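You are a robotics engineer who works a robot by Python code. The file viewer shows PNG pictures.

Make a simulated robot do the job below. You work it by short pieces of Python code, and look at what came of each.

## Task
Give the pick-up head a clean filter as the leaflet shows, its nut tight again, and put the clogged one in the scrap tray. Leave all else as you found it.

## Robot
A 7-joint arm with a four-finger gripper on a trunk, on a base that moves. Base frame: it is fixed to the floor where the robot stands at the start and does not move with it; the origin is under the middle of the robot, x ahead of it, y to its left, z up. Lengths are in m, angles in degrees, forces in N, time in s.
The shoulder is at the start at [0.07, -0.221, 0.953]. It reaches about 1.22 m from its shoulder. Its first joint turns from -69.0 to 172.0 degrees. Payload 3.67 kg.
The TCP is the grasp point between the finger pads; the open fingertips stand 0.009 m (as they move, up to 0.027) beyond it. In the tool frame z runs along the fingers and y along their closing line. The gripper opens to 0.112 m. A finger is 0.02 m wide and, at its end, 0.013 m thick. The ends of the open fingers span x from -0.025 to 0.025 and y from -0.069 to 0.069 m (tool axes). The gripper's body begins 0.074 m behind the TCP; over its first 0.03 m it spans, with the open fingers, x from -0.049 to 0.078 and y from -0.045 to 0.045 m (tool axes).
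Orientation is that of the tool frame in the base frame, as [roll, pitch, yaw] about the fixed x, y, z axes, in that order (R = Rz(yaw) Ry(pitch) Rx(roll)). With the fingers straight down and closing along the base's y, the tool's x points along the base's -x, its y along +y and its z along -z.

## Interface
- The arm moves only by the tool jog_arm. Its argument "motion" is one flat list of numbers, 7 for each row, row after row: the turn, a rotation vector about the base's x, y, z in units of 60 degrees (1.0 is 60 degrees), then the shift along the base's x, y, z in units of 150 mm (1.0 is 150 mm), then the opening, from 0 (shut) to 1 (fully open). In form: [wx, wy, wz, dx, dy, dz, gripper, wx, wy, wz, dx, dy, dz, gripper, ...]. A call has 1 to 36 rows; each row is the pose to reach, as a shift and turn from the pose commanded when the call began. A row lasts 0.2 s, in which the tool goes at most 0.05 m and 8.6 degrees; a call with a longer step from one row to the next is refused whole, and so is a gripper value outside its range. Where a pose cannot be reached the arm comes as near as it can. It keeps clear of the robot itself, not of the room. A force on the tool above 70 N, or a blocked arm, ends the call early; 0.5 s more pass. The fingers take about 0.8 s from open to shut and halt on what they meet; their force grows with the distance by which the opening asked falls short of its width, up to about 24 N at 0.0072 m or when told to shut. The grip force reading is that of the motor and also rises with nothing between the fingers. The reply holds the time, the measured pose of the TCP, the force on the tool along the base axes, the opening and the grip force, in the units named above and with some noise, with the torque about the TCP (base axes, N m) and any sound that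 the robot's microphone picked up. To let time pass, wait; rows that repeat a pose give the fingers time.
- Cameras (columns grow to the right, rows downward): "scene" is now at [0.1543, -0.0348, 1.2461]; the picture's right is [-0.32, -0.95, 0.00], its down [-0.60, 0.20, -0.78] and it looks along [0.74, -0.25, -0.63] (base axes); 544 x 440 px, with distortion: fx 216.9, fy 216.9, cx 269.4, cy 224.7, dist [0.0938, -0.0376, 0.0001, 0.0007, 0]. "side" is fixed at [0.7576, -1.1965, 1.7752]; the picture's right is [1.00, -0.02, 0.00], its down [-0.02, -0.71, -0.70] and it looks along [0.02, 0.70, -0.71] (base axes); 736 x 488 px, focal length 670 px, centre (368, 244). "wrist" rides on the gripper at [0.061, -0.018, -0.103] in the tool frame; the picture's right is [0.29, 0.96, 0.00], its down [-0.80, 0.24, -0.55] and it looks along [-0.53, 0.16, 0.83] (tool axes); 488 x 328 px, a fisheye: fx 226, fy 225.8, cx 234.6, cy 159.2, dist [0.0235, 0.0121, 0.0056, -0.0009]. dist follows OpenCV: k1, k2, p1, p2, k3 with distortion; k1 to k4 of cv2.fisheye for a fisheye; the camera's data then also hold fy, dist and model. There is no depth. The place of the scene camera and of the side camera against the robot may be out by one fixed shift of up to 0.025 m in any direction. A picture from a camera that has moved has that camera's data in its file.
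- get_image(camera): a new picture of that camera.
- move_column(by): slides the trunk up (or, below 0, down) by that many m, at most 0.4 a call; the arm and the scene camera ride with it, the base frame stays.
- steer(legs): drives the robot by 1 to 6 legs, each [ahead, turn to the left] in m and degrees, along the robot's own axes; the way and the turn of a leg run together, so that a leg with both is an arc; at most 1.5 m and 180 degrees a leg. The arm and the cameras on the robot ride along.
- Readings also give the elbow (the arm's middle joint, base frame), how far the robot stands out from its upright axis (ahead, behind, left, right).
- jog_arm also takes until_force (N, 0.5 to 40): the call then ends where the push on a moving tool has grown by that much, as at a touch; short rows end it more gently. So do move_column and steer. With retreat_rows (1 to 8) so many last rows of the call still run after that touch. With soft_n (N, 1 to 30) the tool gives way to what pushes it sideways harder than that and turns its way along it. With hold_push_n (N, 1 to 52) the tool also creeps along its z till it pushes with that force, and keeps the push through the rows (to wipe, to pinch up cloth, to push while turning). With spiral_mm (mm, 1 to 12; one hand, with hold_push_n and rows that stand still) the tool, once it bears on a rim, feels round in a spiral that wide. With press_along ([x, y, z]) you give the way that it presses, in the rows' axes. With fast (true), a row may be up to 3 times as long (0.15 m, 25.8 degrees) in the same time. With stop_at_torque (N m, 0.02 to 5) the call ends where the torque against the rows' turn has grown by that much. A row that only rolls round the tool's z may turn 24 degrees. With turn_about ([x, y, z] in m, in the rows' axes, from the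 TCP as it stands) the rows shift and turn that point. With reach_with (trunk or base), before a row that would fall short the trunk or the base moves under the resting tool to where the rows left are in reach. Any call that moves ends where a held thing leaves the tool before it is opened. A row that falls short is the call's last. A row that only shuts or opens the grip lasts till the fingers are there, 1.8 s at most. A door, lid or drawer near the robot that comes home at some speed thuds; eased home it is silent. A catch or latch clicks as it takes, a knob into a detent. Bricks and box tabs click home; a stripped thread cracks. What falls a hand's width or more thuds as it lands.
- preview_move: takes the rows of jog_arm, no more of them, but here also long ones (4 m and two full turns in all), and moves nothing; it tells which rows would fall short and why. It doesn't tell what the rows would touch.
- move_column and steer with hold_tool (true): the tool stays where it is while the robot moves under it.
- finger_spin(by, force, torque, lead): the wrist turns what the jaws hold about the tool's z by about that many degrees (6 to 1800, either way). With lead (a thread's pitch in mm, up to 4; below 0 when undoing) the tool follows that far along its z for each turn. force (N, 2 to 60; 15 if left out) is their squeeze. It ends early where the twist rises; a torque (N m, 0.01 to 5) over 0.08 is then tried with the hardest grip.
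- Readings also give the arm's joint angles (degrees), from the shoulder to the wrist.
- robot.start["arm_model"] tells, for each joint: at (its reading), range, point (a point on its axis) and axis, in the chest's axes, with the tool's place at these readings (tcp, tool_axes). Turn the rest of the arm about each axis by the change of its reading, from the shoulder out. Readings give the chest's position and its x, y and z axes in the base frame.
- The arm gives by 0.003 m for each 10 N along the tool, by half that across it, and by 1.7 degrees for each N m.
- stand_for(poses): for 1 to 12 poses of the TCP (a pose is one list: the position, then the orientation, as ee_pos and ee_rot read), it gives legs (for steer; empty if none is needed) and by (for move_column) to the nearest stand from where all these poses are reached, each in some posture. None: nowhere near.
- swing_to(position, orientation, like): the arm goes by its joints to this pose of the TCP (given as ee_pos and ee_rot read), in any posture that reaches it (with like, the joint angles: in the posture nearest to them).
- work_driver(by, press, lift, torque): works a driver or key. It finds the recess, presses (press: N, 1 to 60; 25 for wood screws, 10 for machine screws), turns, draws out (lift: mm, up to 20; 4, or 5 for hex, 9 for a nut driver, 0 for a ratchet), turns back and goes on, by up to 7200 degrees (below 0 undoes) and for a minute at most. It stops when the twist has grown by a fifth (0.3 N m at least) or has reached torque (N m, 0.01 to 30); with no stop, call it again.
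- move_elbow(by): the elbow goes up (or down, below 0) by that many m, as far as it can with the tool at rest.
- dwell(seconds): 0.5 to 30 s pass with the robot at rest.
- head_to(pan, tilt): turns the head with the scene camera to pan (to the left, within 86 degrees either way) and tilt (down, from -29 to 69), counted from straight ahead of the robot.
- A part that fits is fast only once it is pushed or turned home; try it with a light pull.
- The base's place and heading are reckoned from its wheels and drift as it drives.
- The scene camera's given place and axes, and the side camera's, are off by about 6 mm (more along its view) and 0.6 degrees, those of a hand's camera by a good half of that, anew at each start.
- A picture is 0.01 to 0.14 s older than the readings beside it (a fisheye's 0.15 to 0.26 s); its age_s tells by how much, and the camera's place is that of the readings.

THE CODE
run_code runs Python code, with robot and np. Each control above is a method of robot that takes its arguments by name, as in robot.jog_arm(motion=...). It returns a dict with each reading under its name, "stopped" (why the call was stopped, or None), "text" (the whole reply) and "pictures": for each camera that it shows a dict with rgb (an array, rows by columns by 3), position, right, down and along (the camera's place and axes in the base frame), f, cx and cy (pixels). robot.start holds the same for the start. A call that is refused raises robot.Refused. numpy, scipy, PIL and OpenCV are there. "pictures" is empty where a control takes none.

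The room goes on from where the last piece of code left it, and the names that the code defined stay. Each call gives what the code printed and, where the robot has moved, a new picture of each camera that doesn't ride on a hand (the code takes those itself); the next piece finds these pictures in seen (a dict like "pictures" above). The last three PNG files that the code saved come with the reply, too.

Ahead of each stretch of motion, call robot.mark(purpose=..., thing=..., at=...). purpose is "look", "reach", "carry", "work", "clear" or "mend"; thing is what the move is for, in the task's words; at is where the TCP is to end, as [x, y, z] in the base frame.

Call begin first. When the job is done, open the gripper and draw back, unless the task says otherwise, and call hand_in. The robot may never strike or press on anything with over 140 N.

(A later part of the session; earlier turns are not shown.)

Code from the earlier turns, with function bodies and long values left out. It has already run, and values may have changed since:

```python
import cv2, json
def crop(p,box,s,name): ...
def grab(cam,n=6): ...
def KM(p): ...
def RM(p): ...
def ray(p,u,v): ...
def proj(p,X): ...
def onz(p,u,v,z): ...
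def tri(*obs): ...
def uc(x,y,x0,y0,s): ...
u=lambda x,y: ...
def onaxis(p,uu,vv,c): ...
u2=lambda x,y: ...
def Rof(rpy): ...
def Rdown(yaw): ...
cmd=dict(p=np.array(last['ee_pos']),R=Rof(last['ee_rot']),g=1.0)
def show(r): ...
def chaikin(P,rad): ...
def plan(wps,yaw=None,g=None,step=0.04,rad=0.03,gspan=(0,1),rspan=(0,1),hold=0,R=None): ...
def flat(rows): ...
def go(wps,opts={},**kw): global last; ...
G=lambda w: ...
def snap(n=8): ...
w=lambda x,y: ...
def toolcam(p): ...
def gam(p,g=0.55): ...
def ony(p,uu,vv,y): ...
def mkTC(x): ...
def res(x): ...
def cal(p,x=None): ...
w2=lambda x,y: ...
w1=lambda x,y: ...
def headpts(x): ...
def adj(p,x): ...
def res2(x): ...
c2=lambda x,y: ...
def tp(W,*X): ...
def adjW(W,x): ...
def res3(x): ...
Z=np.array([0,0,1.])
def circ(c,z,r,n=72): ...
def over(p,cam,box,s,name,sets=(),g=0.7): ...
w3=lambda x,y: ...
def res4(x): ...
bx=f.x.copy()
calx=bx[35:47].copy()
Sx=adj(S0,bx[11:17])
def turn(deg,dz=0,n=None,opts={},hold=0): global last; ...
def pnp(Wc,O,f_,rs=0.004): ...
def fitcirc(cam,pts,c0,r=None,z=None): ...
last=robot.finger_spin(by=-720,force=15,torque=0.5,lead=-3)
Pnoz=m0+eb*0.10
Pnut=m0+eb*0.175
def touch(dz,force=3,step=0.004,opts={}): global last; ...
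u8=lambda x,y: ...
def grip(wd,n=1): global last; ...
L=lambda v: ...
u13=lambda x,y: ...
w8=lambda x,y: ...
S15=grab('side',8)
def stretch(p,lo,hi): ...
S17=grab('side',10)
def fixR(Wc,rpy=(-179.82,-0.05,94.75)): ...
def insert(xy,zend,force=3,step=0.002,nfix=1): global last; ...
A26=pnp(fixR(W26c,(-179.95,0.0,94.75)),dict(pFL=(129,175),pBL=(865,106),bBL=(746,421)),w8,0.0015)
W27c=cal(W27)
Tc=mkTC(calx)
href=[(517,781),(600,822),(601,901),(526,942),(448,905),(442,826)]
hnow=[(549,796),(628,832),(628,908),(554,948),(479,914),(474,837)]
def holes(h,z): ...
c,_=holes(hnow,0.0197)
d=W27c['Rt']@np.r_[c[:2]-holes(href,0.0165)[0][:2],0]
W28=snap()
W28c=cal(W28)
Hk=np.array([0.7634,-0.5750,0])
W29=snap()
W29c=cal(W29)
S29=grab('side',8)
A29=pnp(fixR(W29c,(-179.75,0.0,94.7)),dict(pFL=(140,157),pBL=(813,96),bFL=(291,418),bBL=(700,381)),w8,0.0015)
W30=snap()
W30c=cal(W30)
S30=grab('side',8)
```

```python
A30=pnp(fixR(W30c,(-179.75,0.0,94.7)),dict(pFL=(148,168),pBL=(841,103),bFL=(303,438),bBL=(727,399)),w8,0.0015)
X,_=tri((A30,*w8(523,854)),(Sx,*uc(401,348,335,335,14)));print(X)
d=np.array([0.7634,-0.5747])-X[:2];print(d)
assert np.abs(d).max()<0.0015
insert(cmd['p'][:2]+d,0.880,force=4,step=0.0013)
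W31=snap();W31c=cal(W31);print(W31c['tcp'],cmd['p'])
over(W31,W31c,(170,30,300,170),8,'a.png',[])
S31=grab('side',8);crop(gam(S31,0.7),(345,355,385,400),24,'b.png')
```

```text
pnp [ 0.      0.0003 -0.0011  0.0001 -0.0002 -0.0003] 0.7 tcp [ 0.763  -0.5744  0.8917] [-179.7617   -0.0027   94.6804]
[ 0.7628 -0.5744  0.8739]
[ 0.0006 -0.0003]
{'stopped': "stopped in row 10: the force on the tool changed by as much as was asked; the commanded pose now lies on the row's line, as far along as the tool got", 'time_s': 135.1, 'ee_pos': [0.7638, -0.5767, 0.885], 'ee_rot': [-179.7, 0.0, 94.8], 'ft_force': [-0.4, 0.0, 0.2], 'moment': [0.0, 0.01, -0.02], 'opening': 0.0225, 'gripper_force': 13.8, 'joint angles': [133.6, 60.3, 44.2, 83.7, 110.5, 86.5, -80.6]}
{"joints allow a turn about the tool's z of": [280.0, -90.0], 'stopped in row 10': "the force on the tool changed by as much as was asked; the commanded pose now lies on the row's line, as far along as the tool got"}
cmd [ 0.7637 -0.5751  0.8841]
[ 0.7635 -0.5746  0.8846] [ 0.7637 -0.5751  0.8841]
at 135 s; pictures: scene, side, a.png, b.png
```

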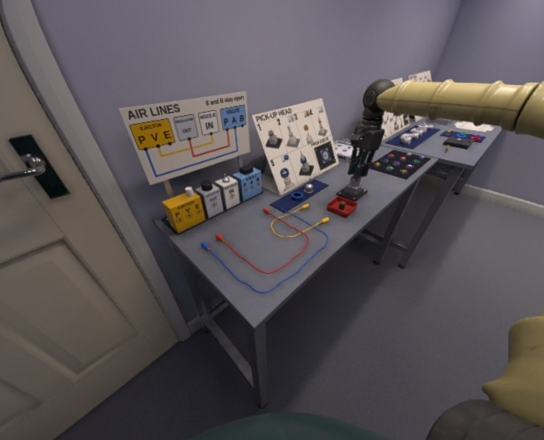

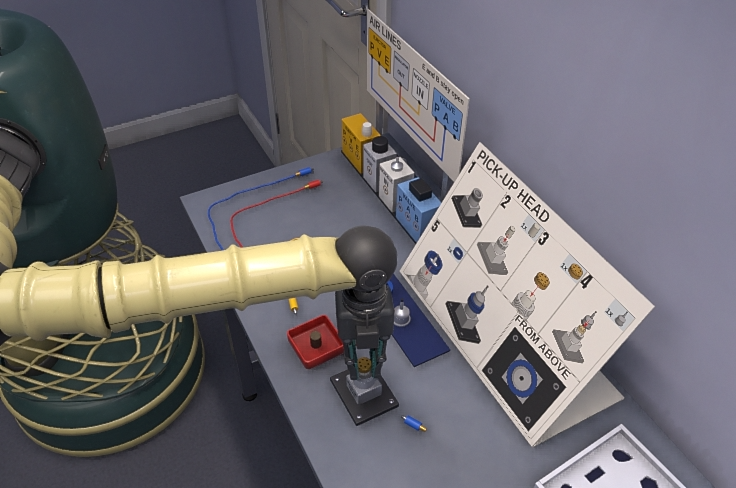

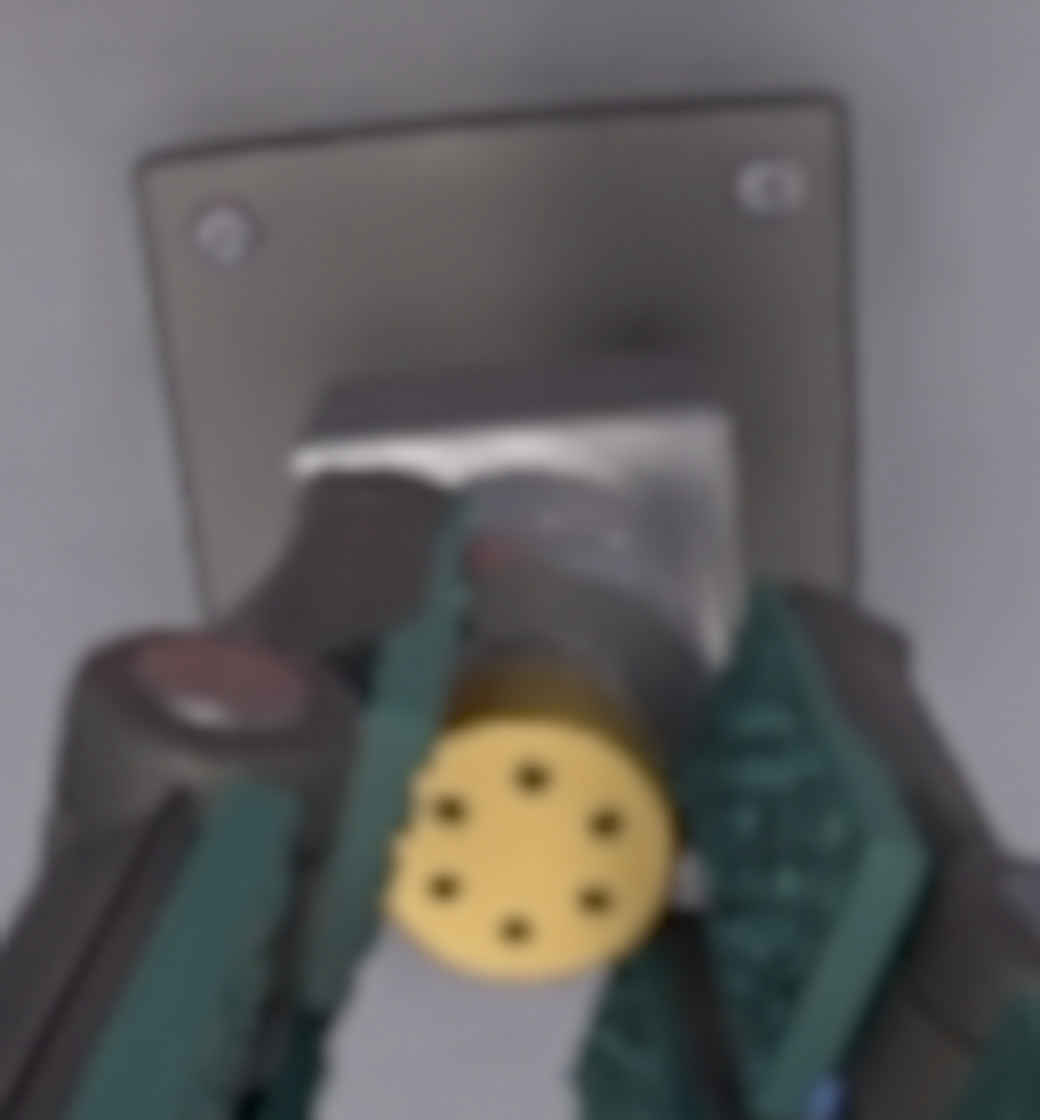

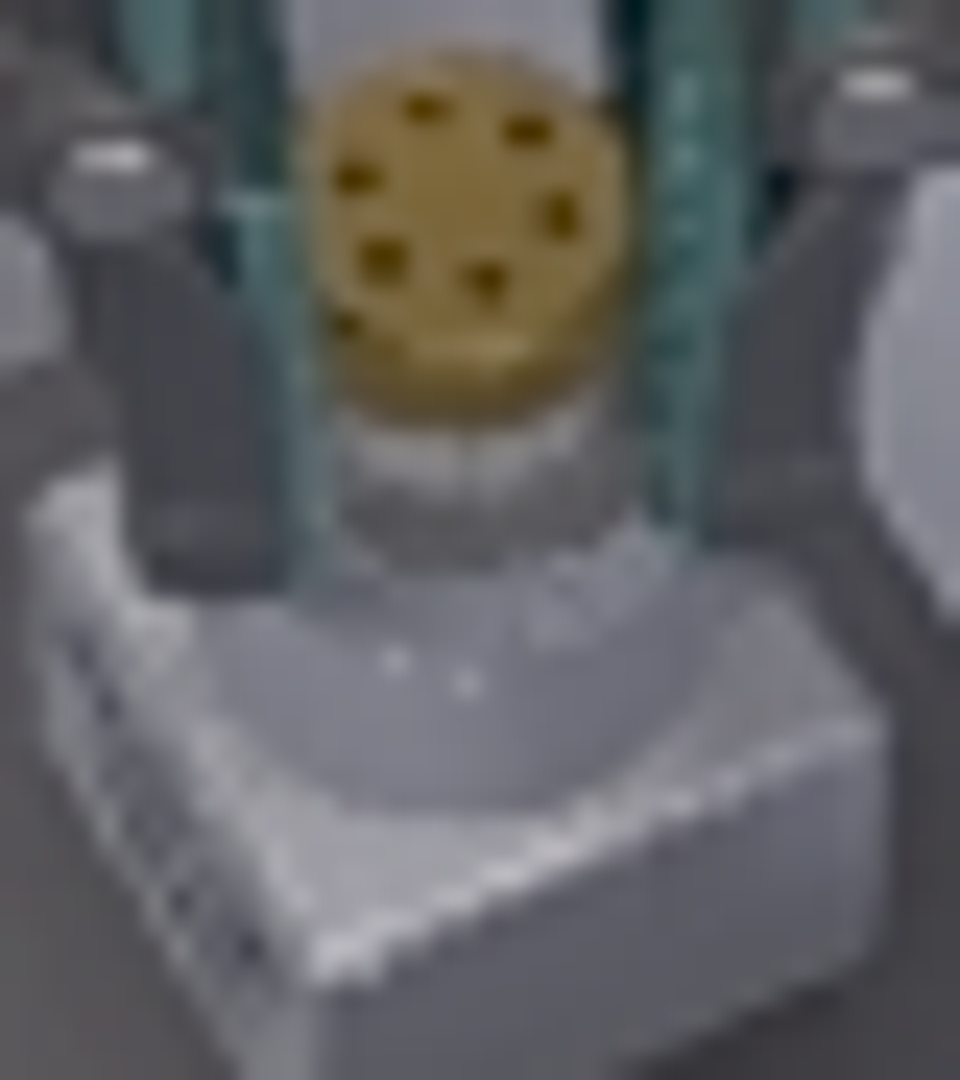

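```python
def shiftof(a,b,box):
    A=cv2.cvtColor(a['rgb'],cv2.COLOR_RGB2GRAY).astype(np.float32);B=cv2.cvtColor(b['rgb'],cv2.COLOR_RGB2GRAY).astype(np.float32)
    x0,y0,x1,y1=box;T=cv2.resize(A[y0:y1,x0:x1],None,fx=8,fy=8,interpolation=cv2.INTER_CUBIC);I=cv2.resize(B[y0-5:y1+5,x0-5:x1+5],None,fx=8,fy=8,interpolation=cv2.INTER_CUBIC)
    m=cv2.minMaxLoc(cv2.matchTemplate(I,T,cv2.TM_CCOEFF_NORMED));return np.array(m[3])/8-5,m[1]
s,q=shiftof(S15,S31,(394,300,411,327));print(s,q)
dm=onz(Sx,402+s[0],316+s[1],0.8)-onz(Sx,402,316,0.8);print(dm)
A31=pnp(fixR(W31c,(-179.75,0.0,94.7)),dict(pFL=(128,168),pBL=(850,101),bFL=(288,452),bBL=(731,408)),w8,0.0015)
cmd['p']=A31['tcp'].copy()
robot.mark(purpose='clear',thing='the brass cap',at=L(cmd['p']))
grip(0.036)
Pn=Pnoz+dm+np.array([-0.0008,-0.0002,0])
robot.mark(purpose='reach',thing='the nozzle',at=L(Pn+Z*0.817))
go([cmd['p']+Z*0.04,Pn+Z*0.915,Pn+Z*0.817],g=G(0.046),gspan=(0.15,0.5),rad=0.03,step=0.033,hold=2)
W32=snap();W32c=cal(W32);print(W32c['tcp'],cmd['p'])
over(W32,W32c,(150,30,320,230),5,'a.png',[])
S32=grab('side',10);crop(gam(S32,0.8),(345,355,385,400),24,'b.png')
```

```text
[1.875 0.125] 0.9930060505867004
[ 0.0034 -0.0004  0.    ]
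pnp [ 0.0003 -0.0005 -0.0014  0.     -0.0002 -0.0004] 1.4 tcp [ 0.7638 -0.5751  0.8832] [-179.764    -0.0011   94.6777]
{'stopped': None, 'time_s': 135.7, 'ee_pos': [0.7623, -0.576, 0.8861], 'ee_rot': [-179.7, 0.0, 94.8], 'ft_force': [1.0, 0.5, -0.3], 'moment': [-0.03, 0.02, -0.02], 'opening': 0.0361, 'gripper_force': 0.1, 'joint angles': [133.6, 60.4, 44.2, 83.8, 110.5, 86.5, -80.5]}
{'mean force': [-0.19, 0.21, 0.36], "joints allow a turn about the tool's z of": [280.0, -90.0]}
{'stopped': None, 'time_s': 138.5, 'ee_pos': [0.8317, -0.423, 0.821], 'ee_rot': [-179.8, -0.1, 95.0], 'ft_force': [1.2, 0.5, -0.2], 'moment': [-0.02, 0.0, -0.02], 'opening': 0.0461, 'gripper_force': 0.0, 'joint angles': [123.6, 47.8, 47.0, 83.8, 114.3, 77.1, -70.2]}
{'mean force': [0.0, 0.3, -0.38], "joints allow a turn about the tool's z of": [270.0, -100.0]}
[ 0.8322 -0.4216  0.8193] [ 0.8332 -0.422   0.817 ]
at 139 s; pictures: scene, side, a.png, b.png
```

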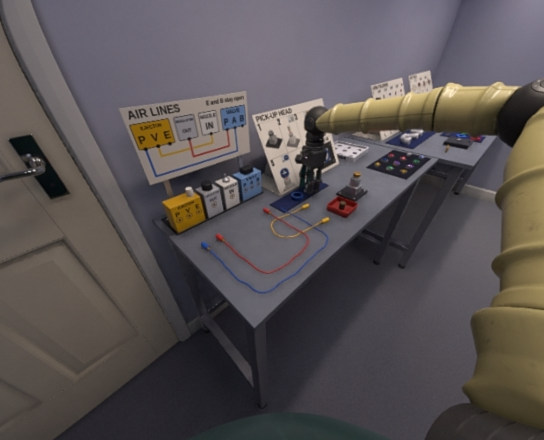

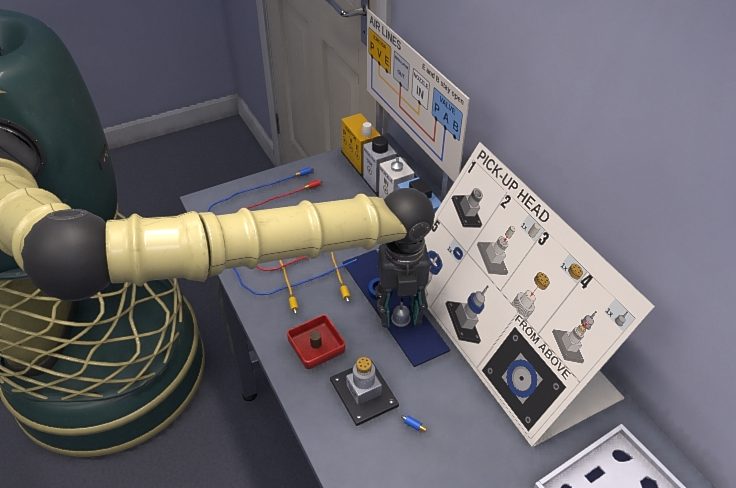

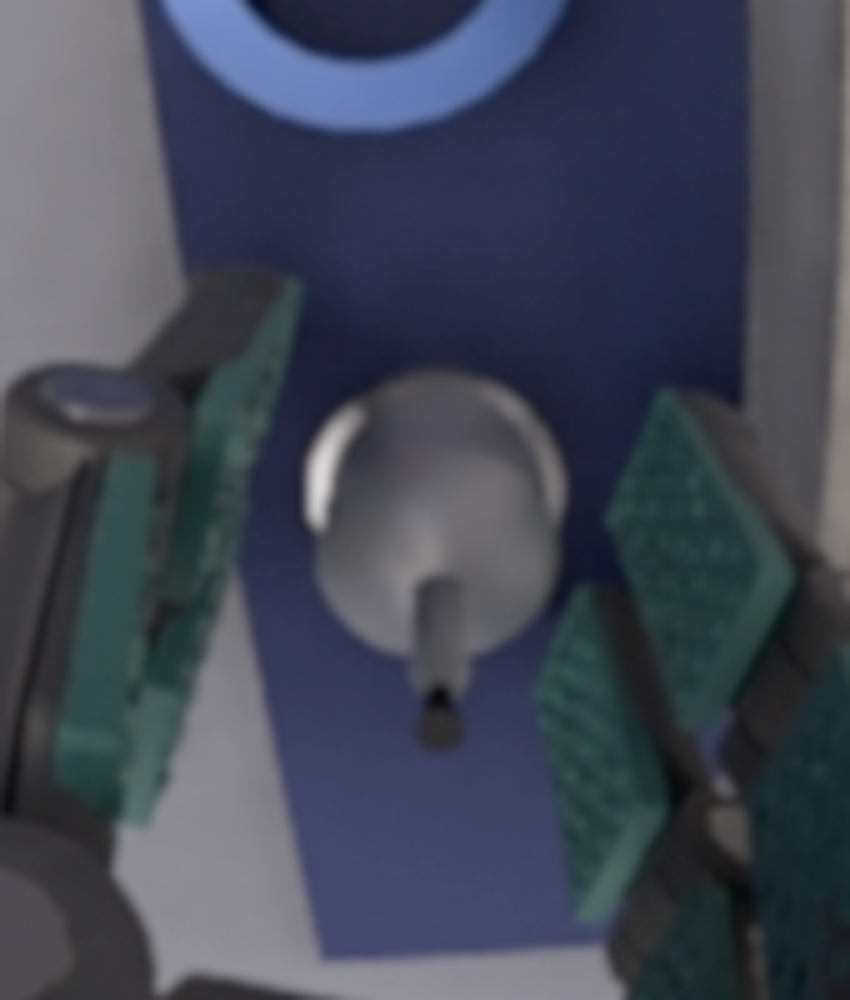

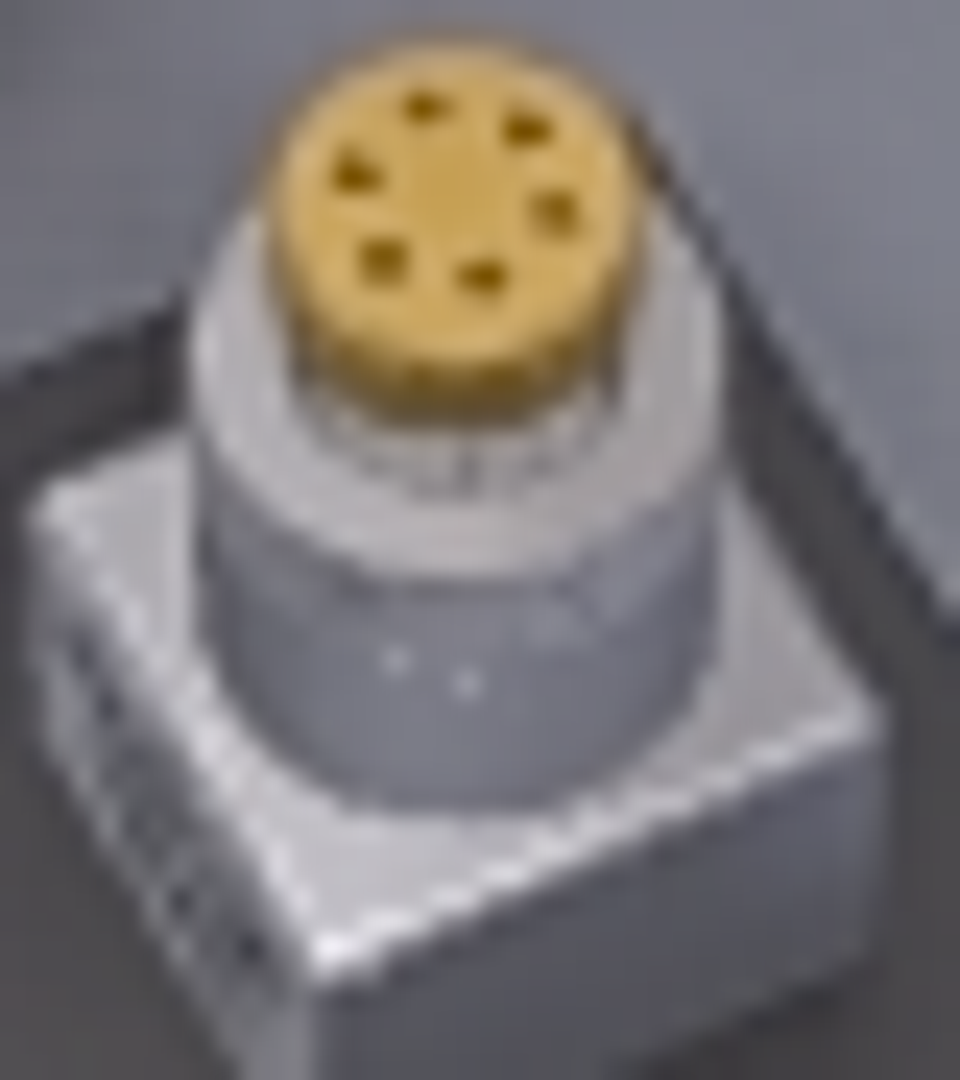

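```python
w5=lambda x,y:uc(x,y,150,30,5)
a=onz(Tc,*w5(427,735),-0.0233);b=onz(Tc,*w5(438,726),-0.0203);print(a,b)
d=W32c['Rt']@(b-a);print(d)
go([cmd['p']+d],g=G(0.038))
grip(0.023,2)
W33=snap();W33c=cal(W33);print(W33c['tcp'],cmd['p'])
over(W33,W33c,(150,30,320,230),5,'a.png',[])
```

```text
[ 0.0001 -0.0005 -0.0233] [-0.0007  0.0009 -0.0203]
[ 0.0014 -0.0007 -0.003 ]
{'stopped': None, 'time_s': 139.3, 'ee_pos': [0.8332, -0.4237, 0.8173], 'ee_rot': [-179.8, -0.2, 95.0], 'ft_force': [0.0, -1.0, 0.2], 'moment': [0.04, 0.01, -0.01], 'opening': 0.0382, 'gripper_force': 0.0, 'joint angles': [123.3, 47.8, 47.0, 83.5, 114.3, 76.9, -70.3]}
{"joints allow a turn about the tool's z of": [270.0, -100.0]}
{'stopped': None, 'time_s': 140.5, 'ee_pos': [0.8336, -0.4238, 0.8177], 'ee_rot': [-179.8, -0.2, 95.0], 'ft_force': [-0.1, -0.4, 2.3], 'moment': [0.0, -0.03, -0.04], 'opening': 0.0281, 'gripper_force': 14.3, 'joint angles': [123.2, 47.7, 47.1, 83.4, 114.4, 76.9, -70.4]}
{'mean force': [0.01, -0.09, 0.57], "joints allow a turn about the tool's z of": [270.0, -100.0]}
[ 0.8346 -0.4226  0.8163] [ 0.8346 -0.4227  0.814 ]
at 140 s; pictures: scene, side, a.png
```

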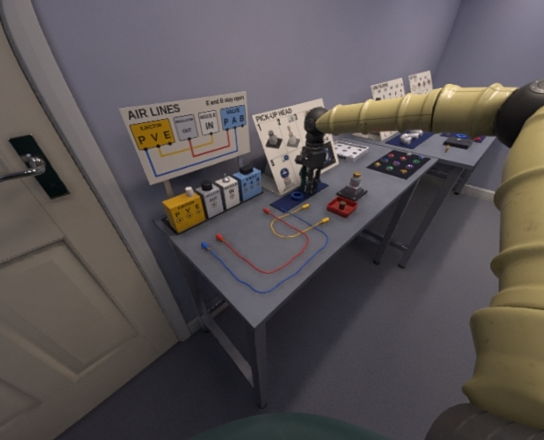

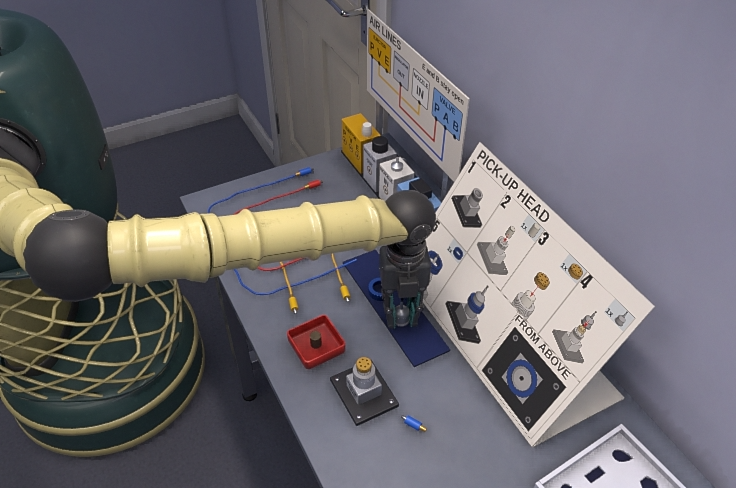

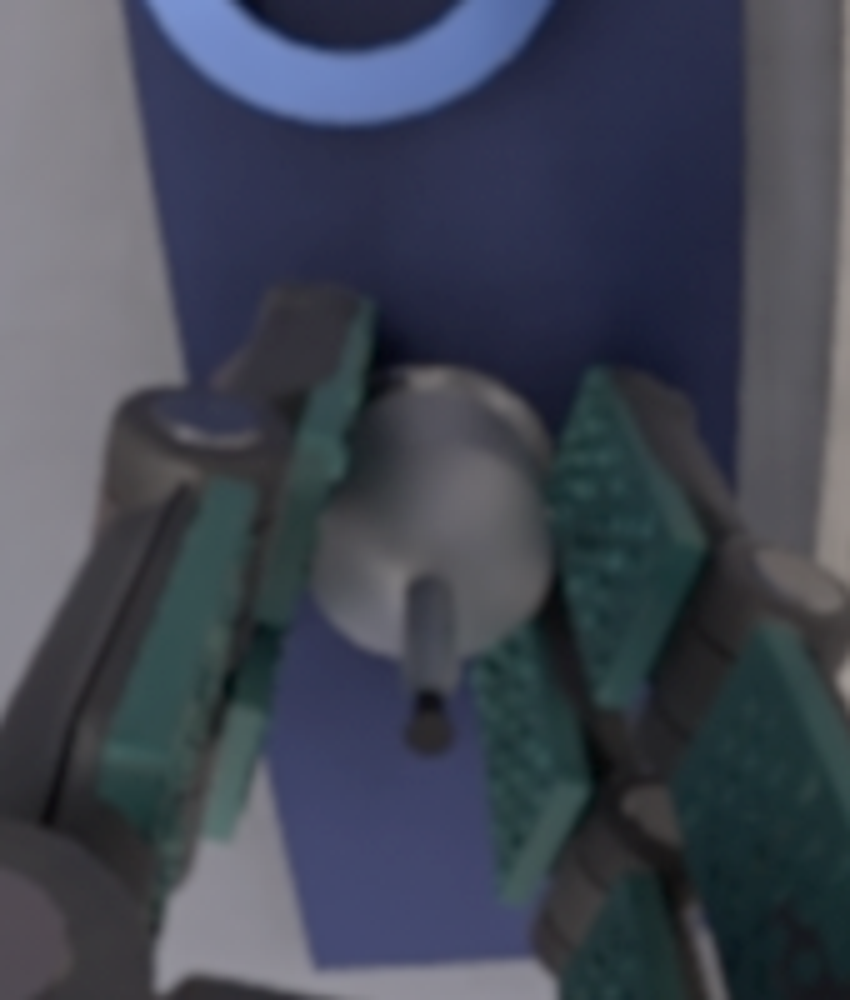

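```python
cmd['p']=cmd['p']+np.array([-0.0004,0.0002,0.0016])
robot.mark(purpose='carry',thing='the nozzle, onto the pick-up head',at=L(Hk+Z*0.8805))
go([cmd['p']+Z*0.10,Hk+Z*0.937,Hk+Z*0.9045],rad=0.03,step=0.033,hold=3)
W34=snap();W34c=cal(W34);print(W34c['tcp'],cmd['p'])
over(W34,W34c,(170,30,300,170),8,'a.png',[])
S34=grab('side',8);crop(gam(S34,0.7),(335,335,395,400),14,'b.png')
```

```text
{'stopped': None, 'time_s': 143.5, 'ee_pos': [0.7632, -0.5761, 0.9057], 'ee_rot': [-179.7, 0.1, 94.8], 'ft_force': [-0.2, -0.2, -0.2], 'moment': [0.01, 0.0, 0.0], 'opening': 0.0281, 'gripper_force': 14.2, 'joint angles': [134.4, 59.9, 44.9, 82.9, 110.8, 88.3, -80.8]}
{'mean force': [-0.16, -0.5, -0.16], "joints allow a turn about the tool's z of": [280.0, -90.0]}
[ 0.764  -0.5774  0.9053] [ 0.7634 -0.575   0.9045]
at 144 s; pictures: scene, side, a.png, b.png
```

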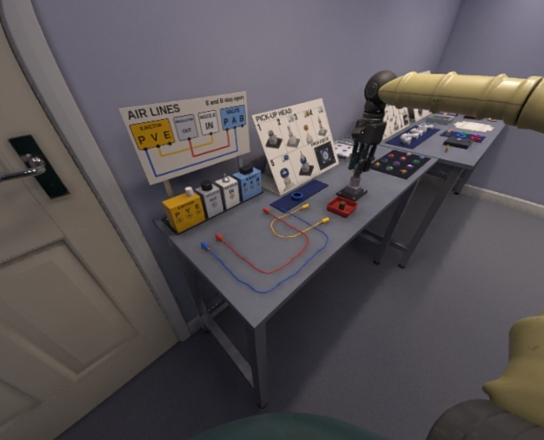

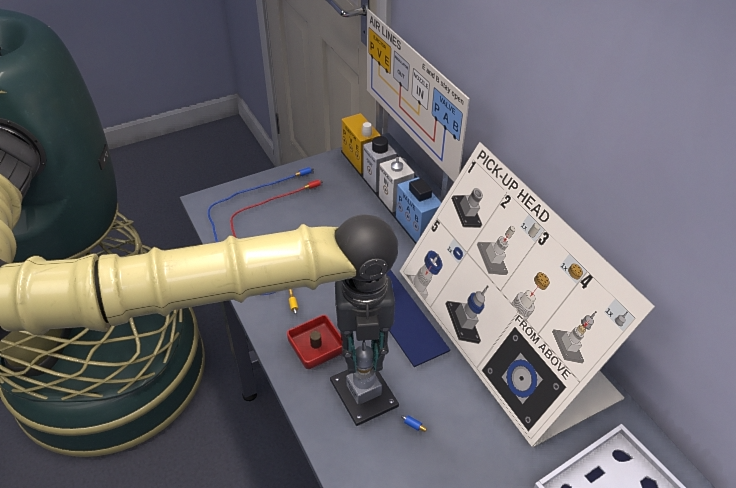

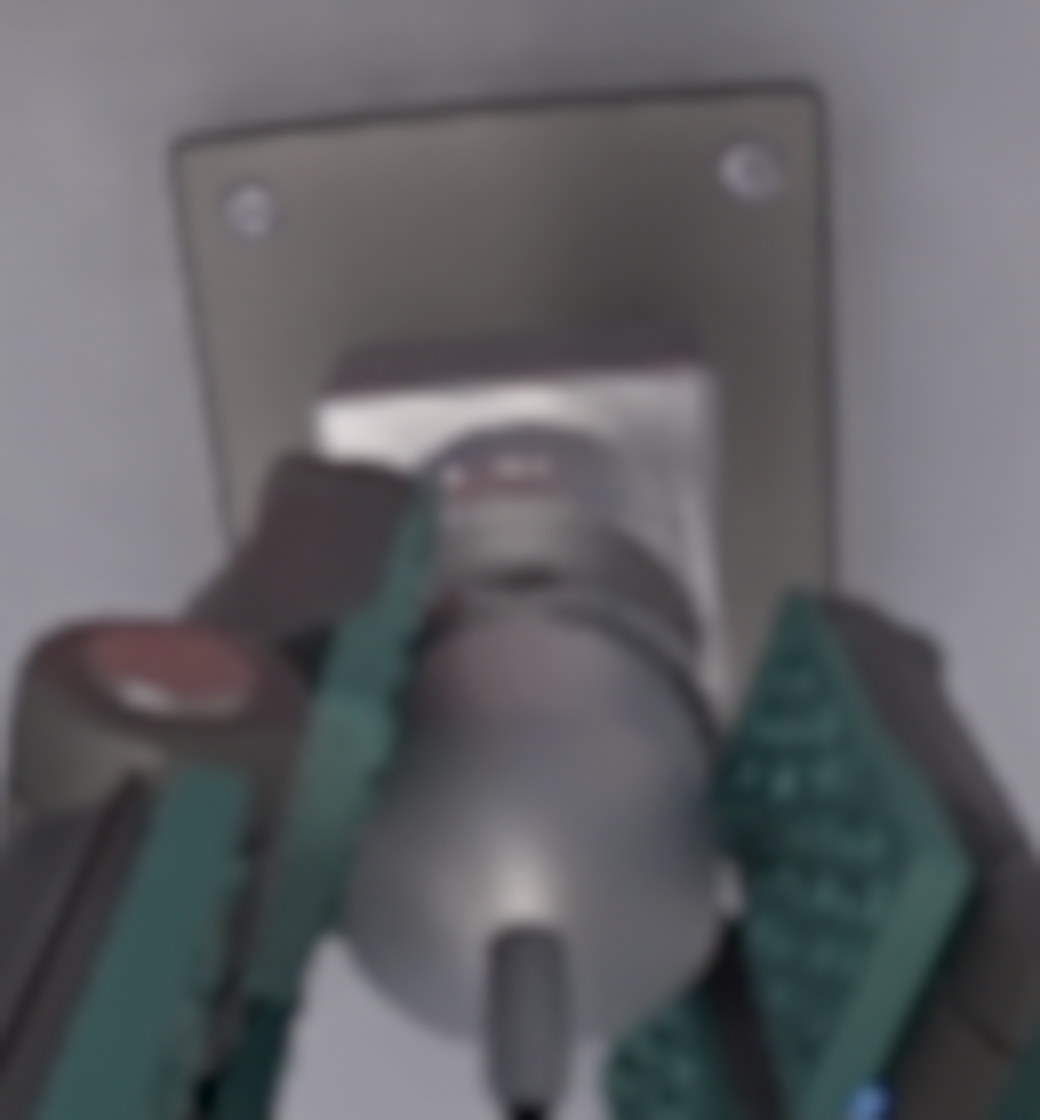

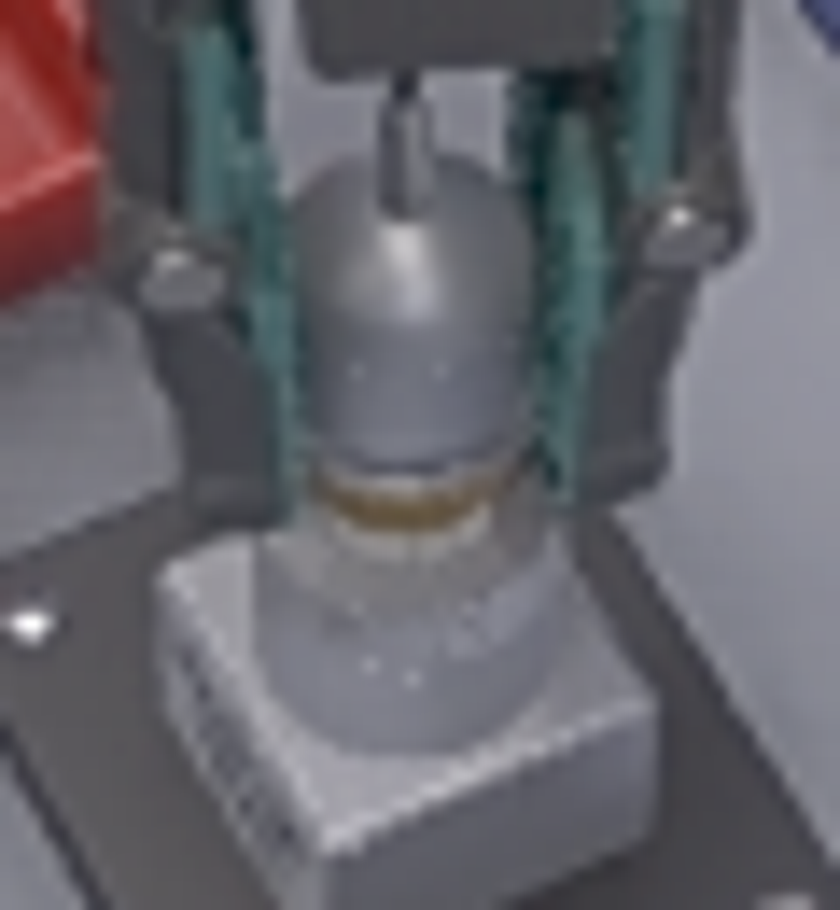

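```python
A34=pnp(fixR(W34c,(-179.75,0.0,94.7)),dict(pFL=(166,150),pBL=(825,92),bFL=(313,405),bBL=(713,367)),w8,0.0015)
cmd['p']=A34['tcp'].copy()
assert np.abs(cmd['p'][:2]-Hk[:2]).max()<0.002
insert([0.7636,-0.5748],0.8765,force=4,step=0.002)
W35=snap();W35c=cal(W35);print(W35c['tcp'],cmd['p'])
over(W35,W35c,(150,30,320,230),6,'a.png',[])
S35=grab('side',8);crop(gam(S35,0.7),(335,340,395,410),16,'b.png')
```

```text
pnp [-0.0006  0.0024 -0.0015  0.0001 -0.     -0.    ] 1.5 tcp [ 0.7634 -0.575   0.9038] [-179.7518   -0.0065   94.6992]
{'stopped': "stopped in row 14: the force on the tool changed by as much as was asked; the commanded pose now lies on the row's line, as far along as the tool got", 'time_s': 146.9, 'ee_pos': [0.7634, -0.5755, 0.8829], 'ee_rot': [-179.7, 0.2, 94.8], 'ft_force': [-0.6, -0.4, -0.2], 'moment': [0.0, -0.02, -0.01], 'opening': 0.0281, 'gripper_force': 13.8, 'joint angles': [133.1, 60.3, 44.4, 83.8, 110.2, 86.4, -80.4]}
{"joints allow a turn about the tool's z of": [280.0, -90.0], 'stopped in row 14': "the force on the tool changed by as much as was asked; the commanded pose now lies on the row's line, as far along as the tool got"}
cmd [ 0.7636 -0.5748  0.881 ]
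[ 0.7645 -0.5748  0.8812] [ 0.7636 -0.5748  0.881 ]
at 147 s; pictures: scene, side, a.png, b.png
```

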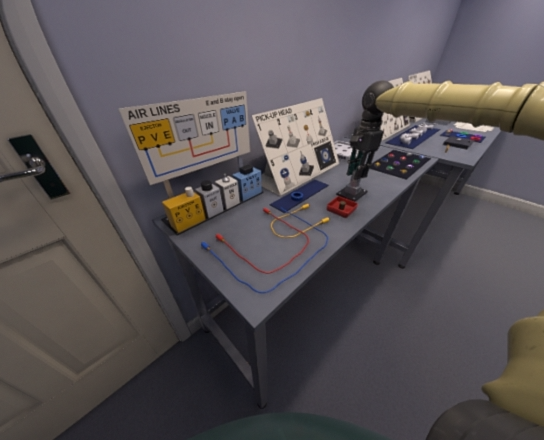

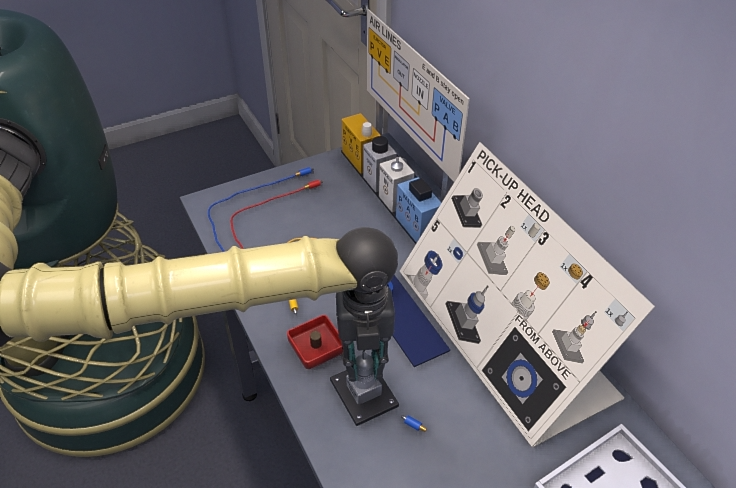

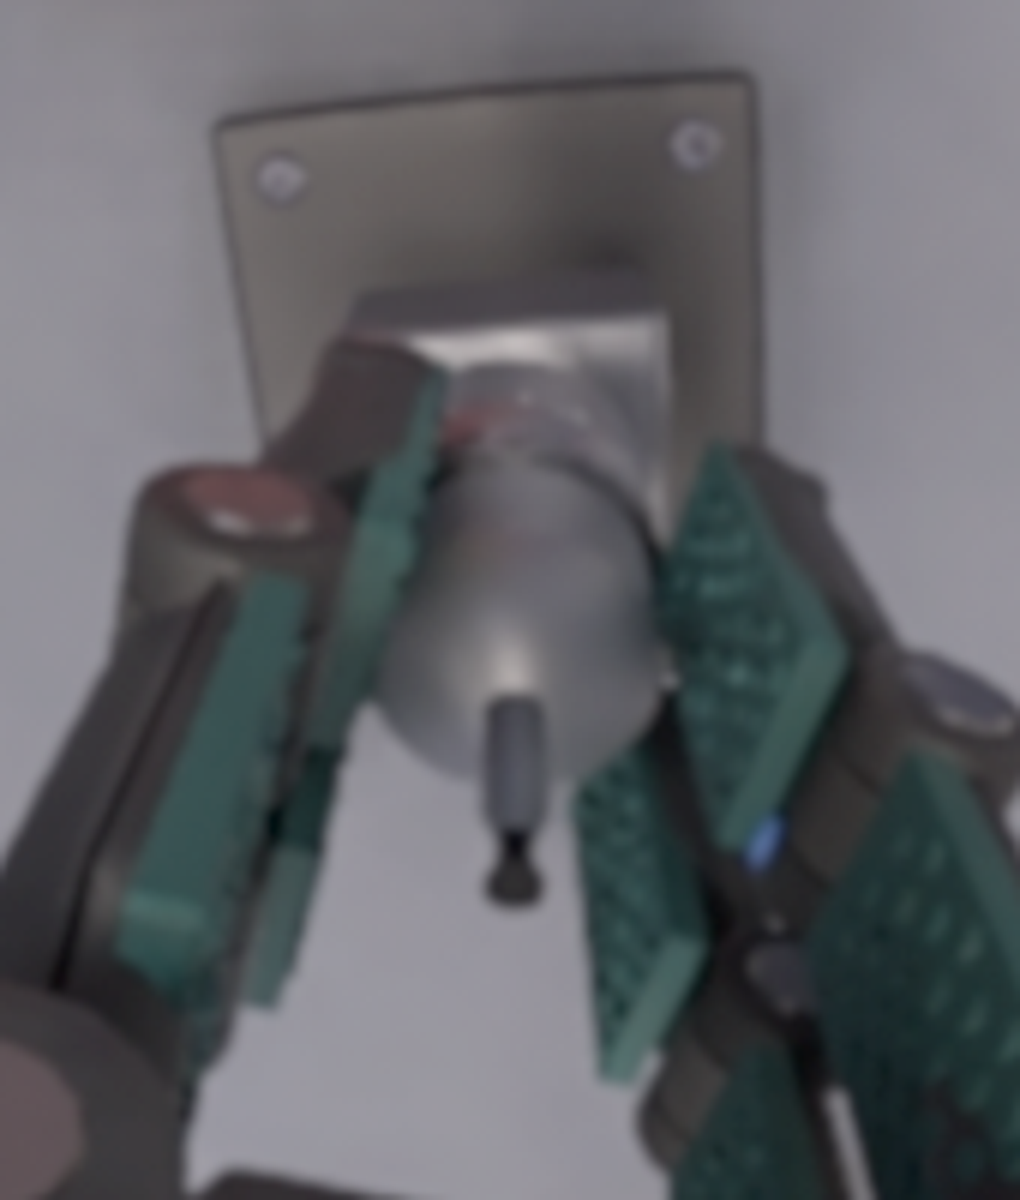

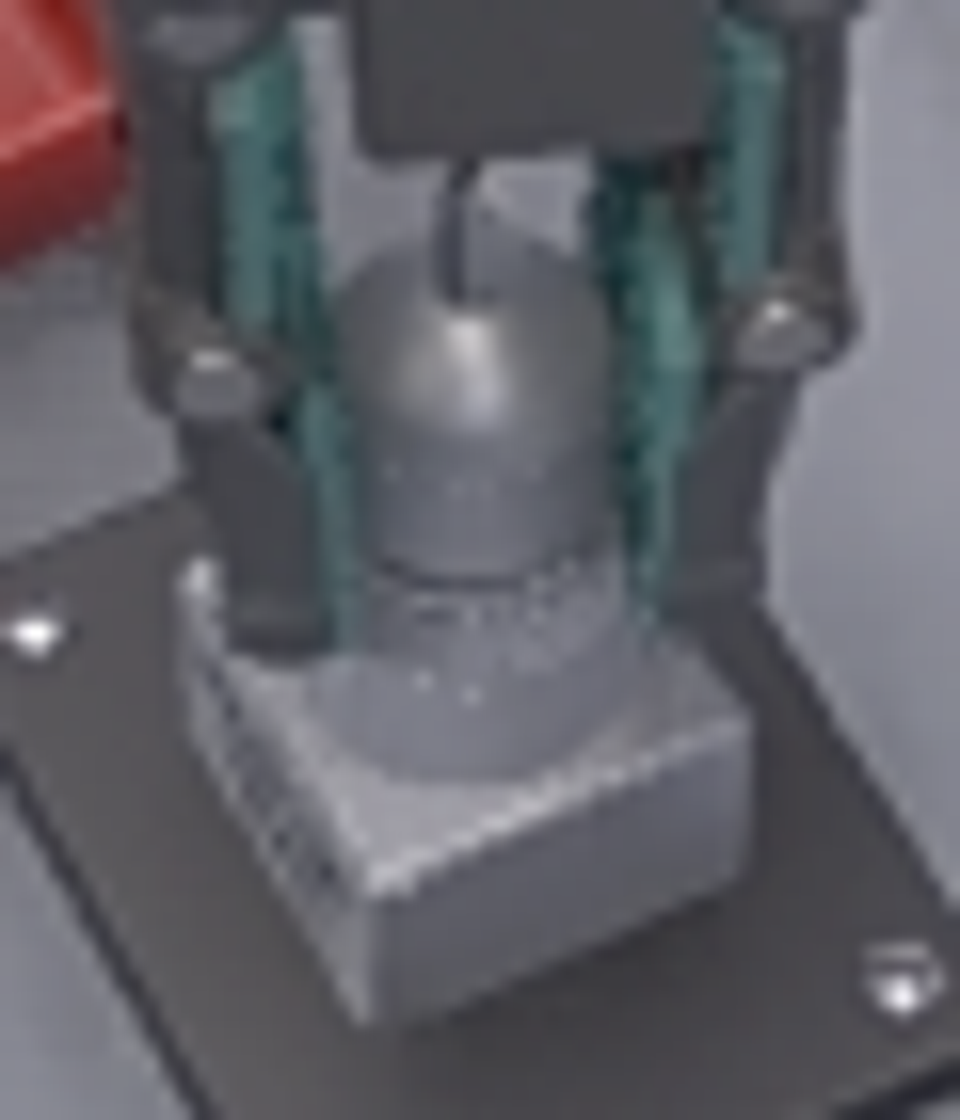

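```python
s,q=shiftof(S17,S32,(366,278,380,300));print(s,q)
robot.mark(purpose='clear',thing='the nozzle',at=L(cmd['p']))
grip(0.044)
Pu=Pnut+np.array([0.003,-0.0012,0])
robot.mark(purpose='reach',thing='the nut',at=L(Pu+Z*0.813))
go([cmd['p']+Z*0.085,Pu+Z*0.90,Pu+Z*0.8135],g=G(0.060),gspan=(0.2,0.6),rad=0.03,step=0.036,hold=2)
W36=snap();W36c=cal(W36);print(W36c['tcp'],cmd['p'])
over(W36,W36c,(150,30,320,230),6,'a.png',[circ(W36c['tcp'],W36c['tcp'][2]-0.016,0.0233)])
S36=grab('side',10);crop(gam(S36,0.8),(335,340,395,410),16,'b.png')
```

```text
[1.125 0.25 ] 0.755387008190155
{'stopped': None, 'time_s': 147.6, 'ee_pos': [0.7633, -0.5756, 0.8824], 'ee_rot': [-179.7, 0.1, 94.8], 'ft_force': [-0.1, 0.5, -1.0], 'moment': [-0.01, -0.01, 0.04], 'opening': 0.0436, 'gripper_force': 0.1, 'joint angles': [133.1, 60.4, 44.4, 83.8, 110.3, 86.4, -80.4]}
{'mean force': [0.4, 0.09, 0.16], "joints allow a turn about the tool's z of": [280.0, -90.0]}
{'stopped': None, 'time_s': 150.9, 'ee_pos': [0.7985, -0.3552, 0.8155], 'ee_rot': [-179.7, 0.2, 94.8], 'ft_force': [0.2, -0.2, -0.3], 'moment': [-0.03, -0.01, 0.0], 'opening': 0.0595, 'gripper_force': 0.0, 'joint angles': [125.2, 47.0, 47.2, 92.3, 113.3, 75.2, -61.7]}
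{'mean force': [-0.14, 0.18, -0.67], "joints allow a turn about the tool's z of": [260.0, -110.0]}
[ 0.7976 -0.3572  0.8131] [ 0.8001 -0.3555  0.8135]
at 151 s; pictures: scene, side, a.png, b.png
```

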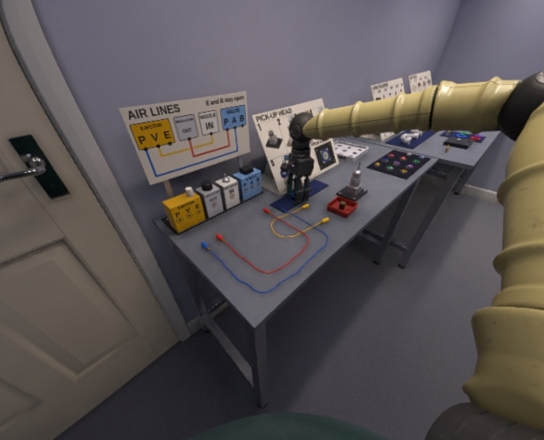

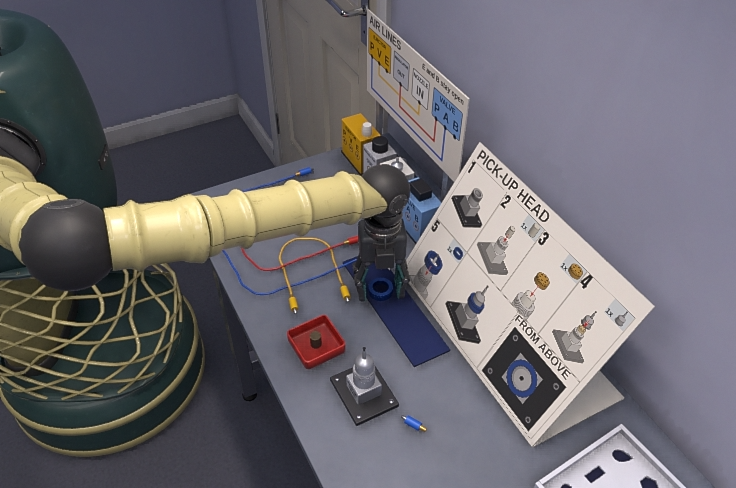

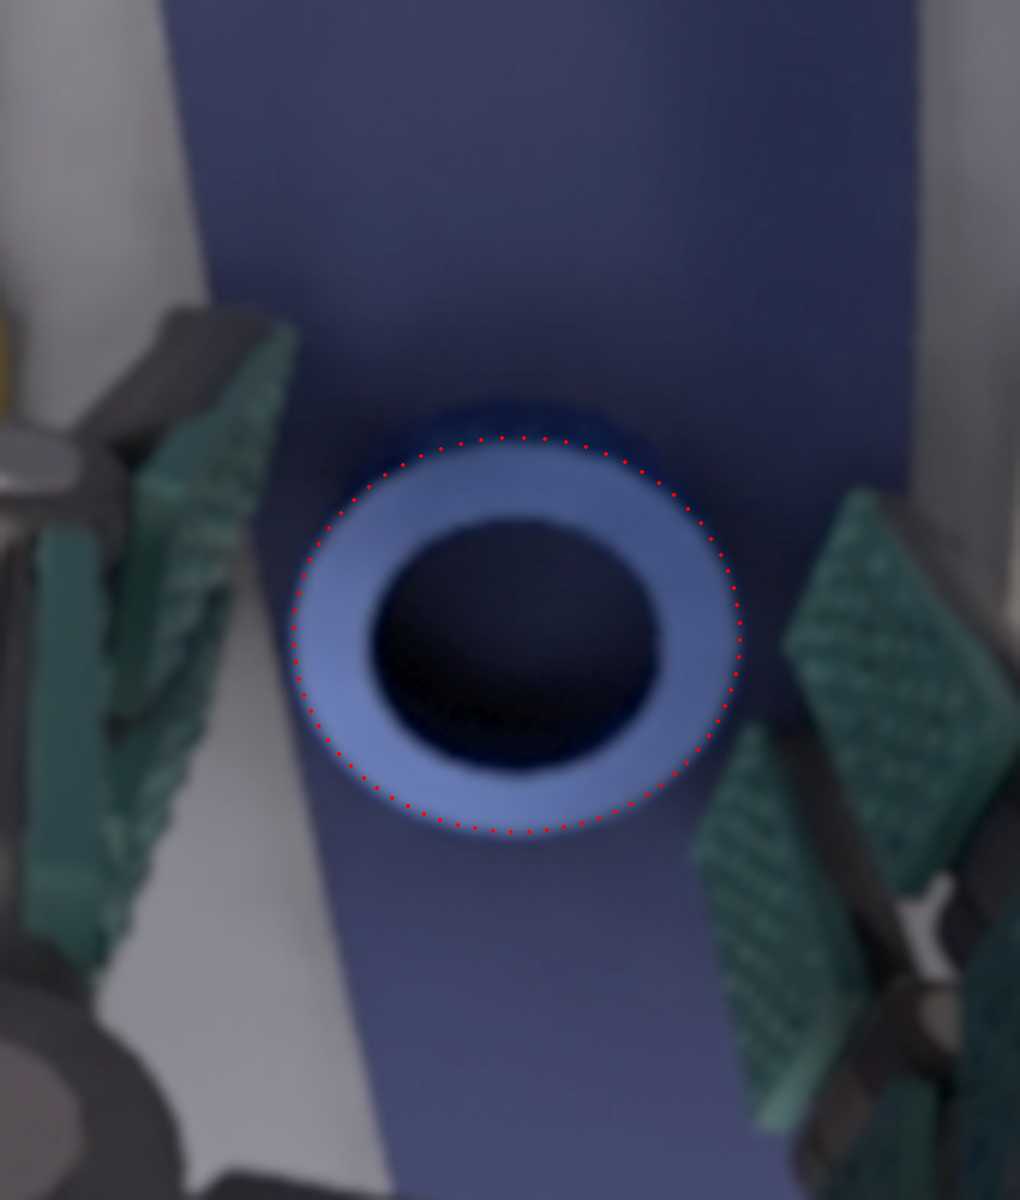

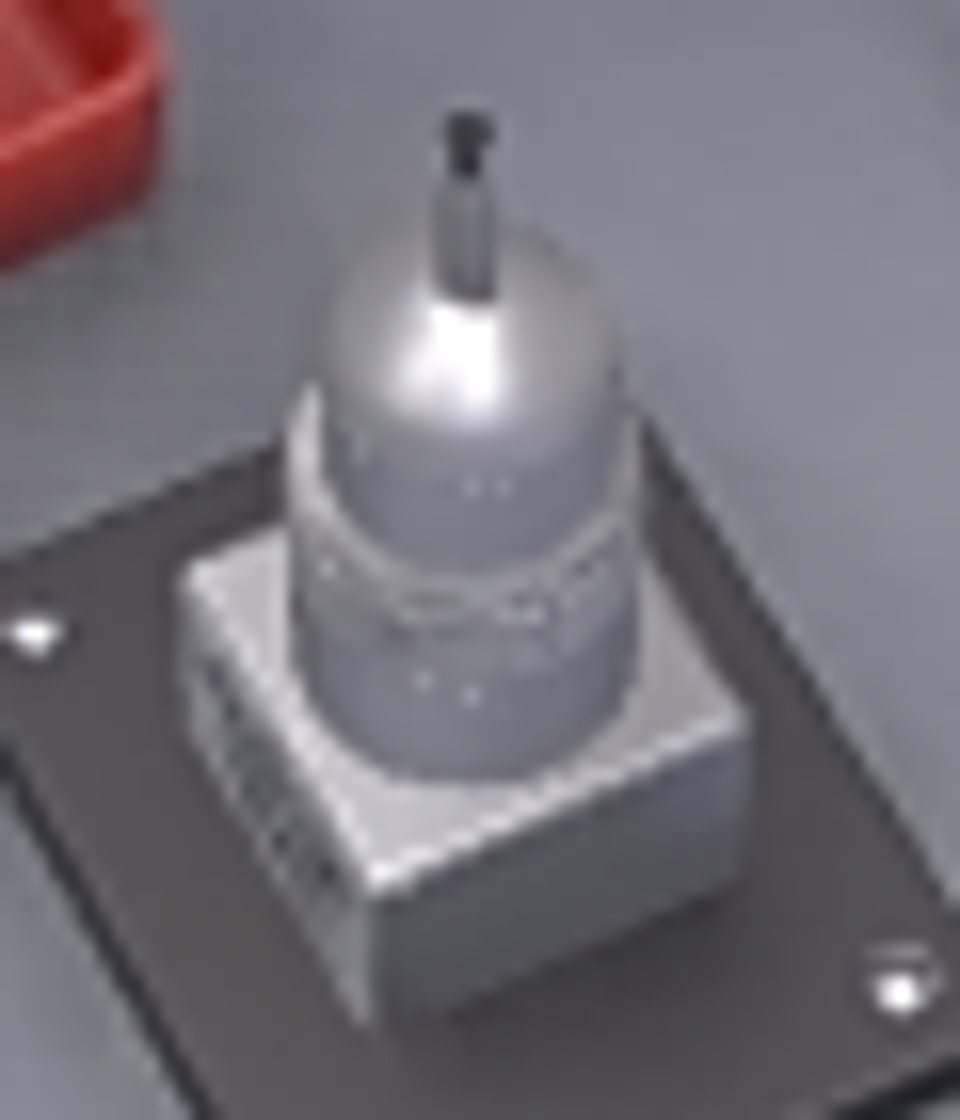

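```python
go([cmd['p']-Z*0.001],g=G(0.036),hold=3)
assert 0.041<last['opening']<0.046
robot.mark(purpose='carry',thing='the nut, onto the pick-up head',at=L(Hk+Z*0.879))
go([cmd['p']+Z*0.11,Hk+np.array([0,0,0.978]),Hk+Z*0.935],yaw=165,rspan=(0.1,0.85),rad=0.028,step=0.036,hold=2)
W37=snap();W37c=cal(W37);print(W37c['tcp'],cmd['p'])
over(W37,W37c,(150,20,320,200),6,'a.png',[list(headpts(bx).values())])
```

```text
{'stopped': None, 'time_s': 152.5, 'ee_pos': [0.7994, -0.3567, 0.8153], 'ee_rot': [-179.6, 0.1, 94.9], 'ft_force': [0.2, 1.0, 0.9], 'moment': [-0.05, 0.0, 0.0], 'opening': 0.044, 'gripper_force': 23.9, 'joint angles': [125.1, 46.9, 47.3, 92.0, 113.5, 75.2, -61.8]}
{'mean force': [-0.06, -0.22, 1.22], "joints allow a turn about the tool's z of": [260.0, -110.0]}
{'stopped': None, 'time_s': 156.4, 'ee_pos': [0.7623, -0.5755, 0.936], 'ee_rot': [-179.8, -0.2, 164.7], 'ft_force': [-0.2, 0.3, -0.7], 'moment': [0.03, -0.02, 0.01], 'opening': 0.044, 'gripper_force': 23.4, 'joint angles': [131.3, 61.2, 53.3, 81.7, 108.1, 93.7, -150.0]}
{'mean force': [0.18, 0.32, -0.33], "joints allow a turn about the tool's z of": [350.0, -20.0]}
[ 0.7626 -0.5756  0.9349] [ 0.7634 -0.575   0.935 ]
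at 156 s; pictures: scene, side, a.png
```

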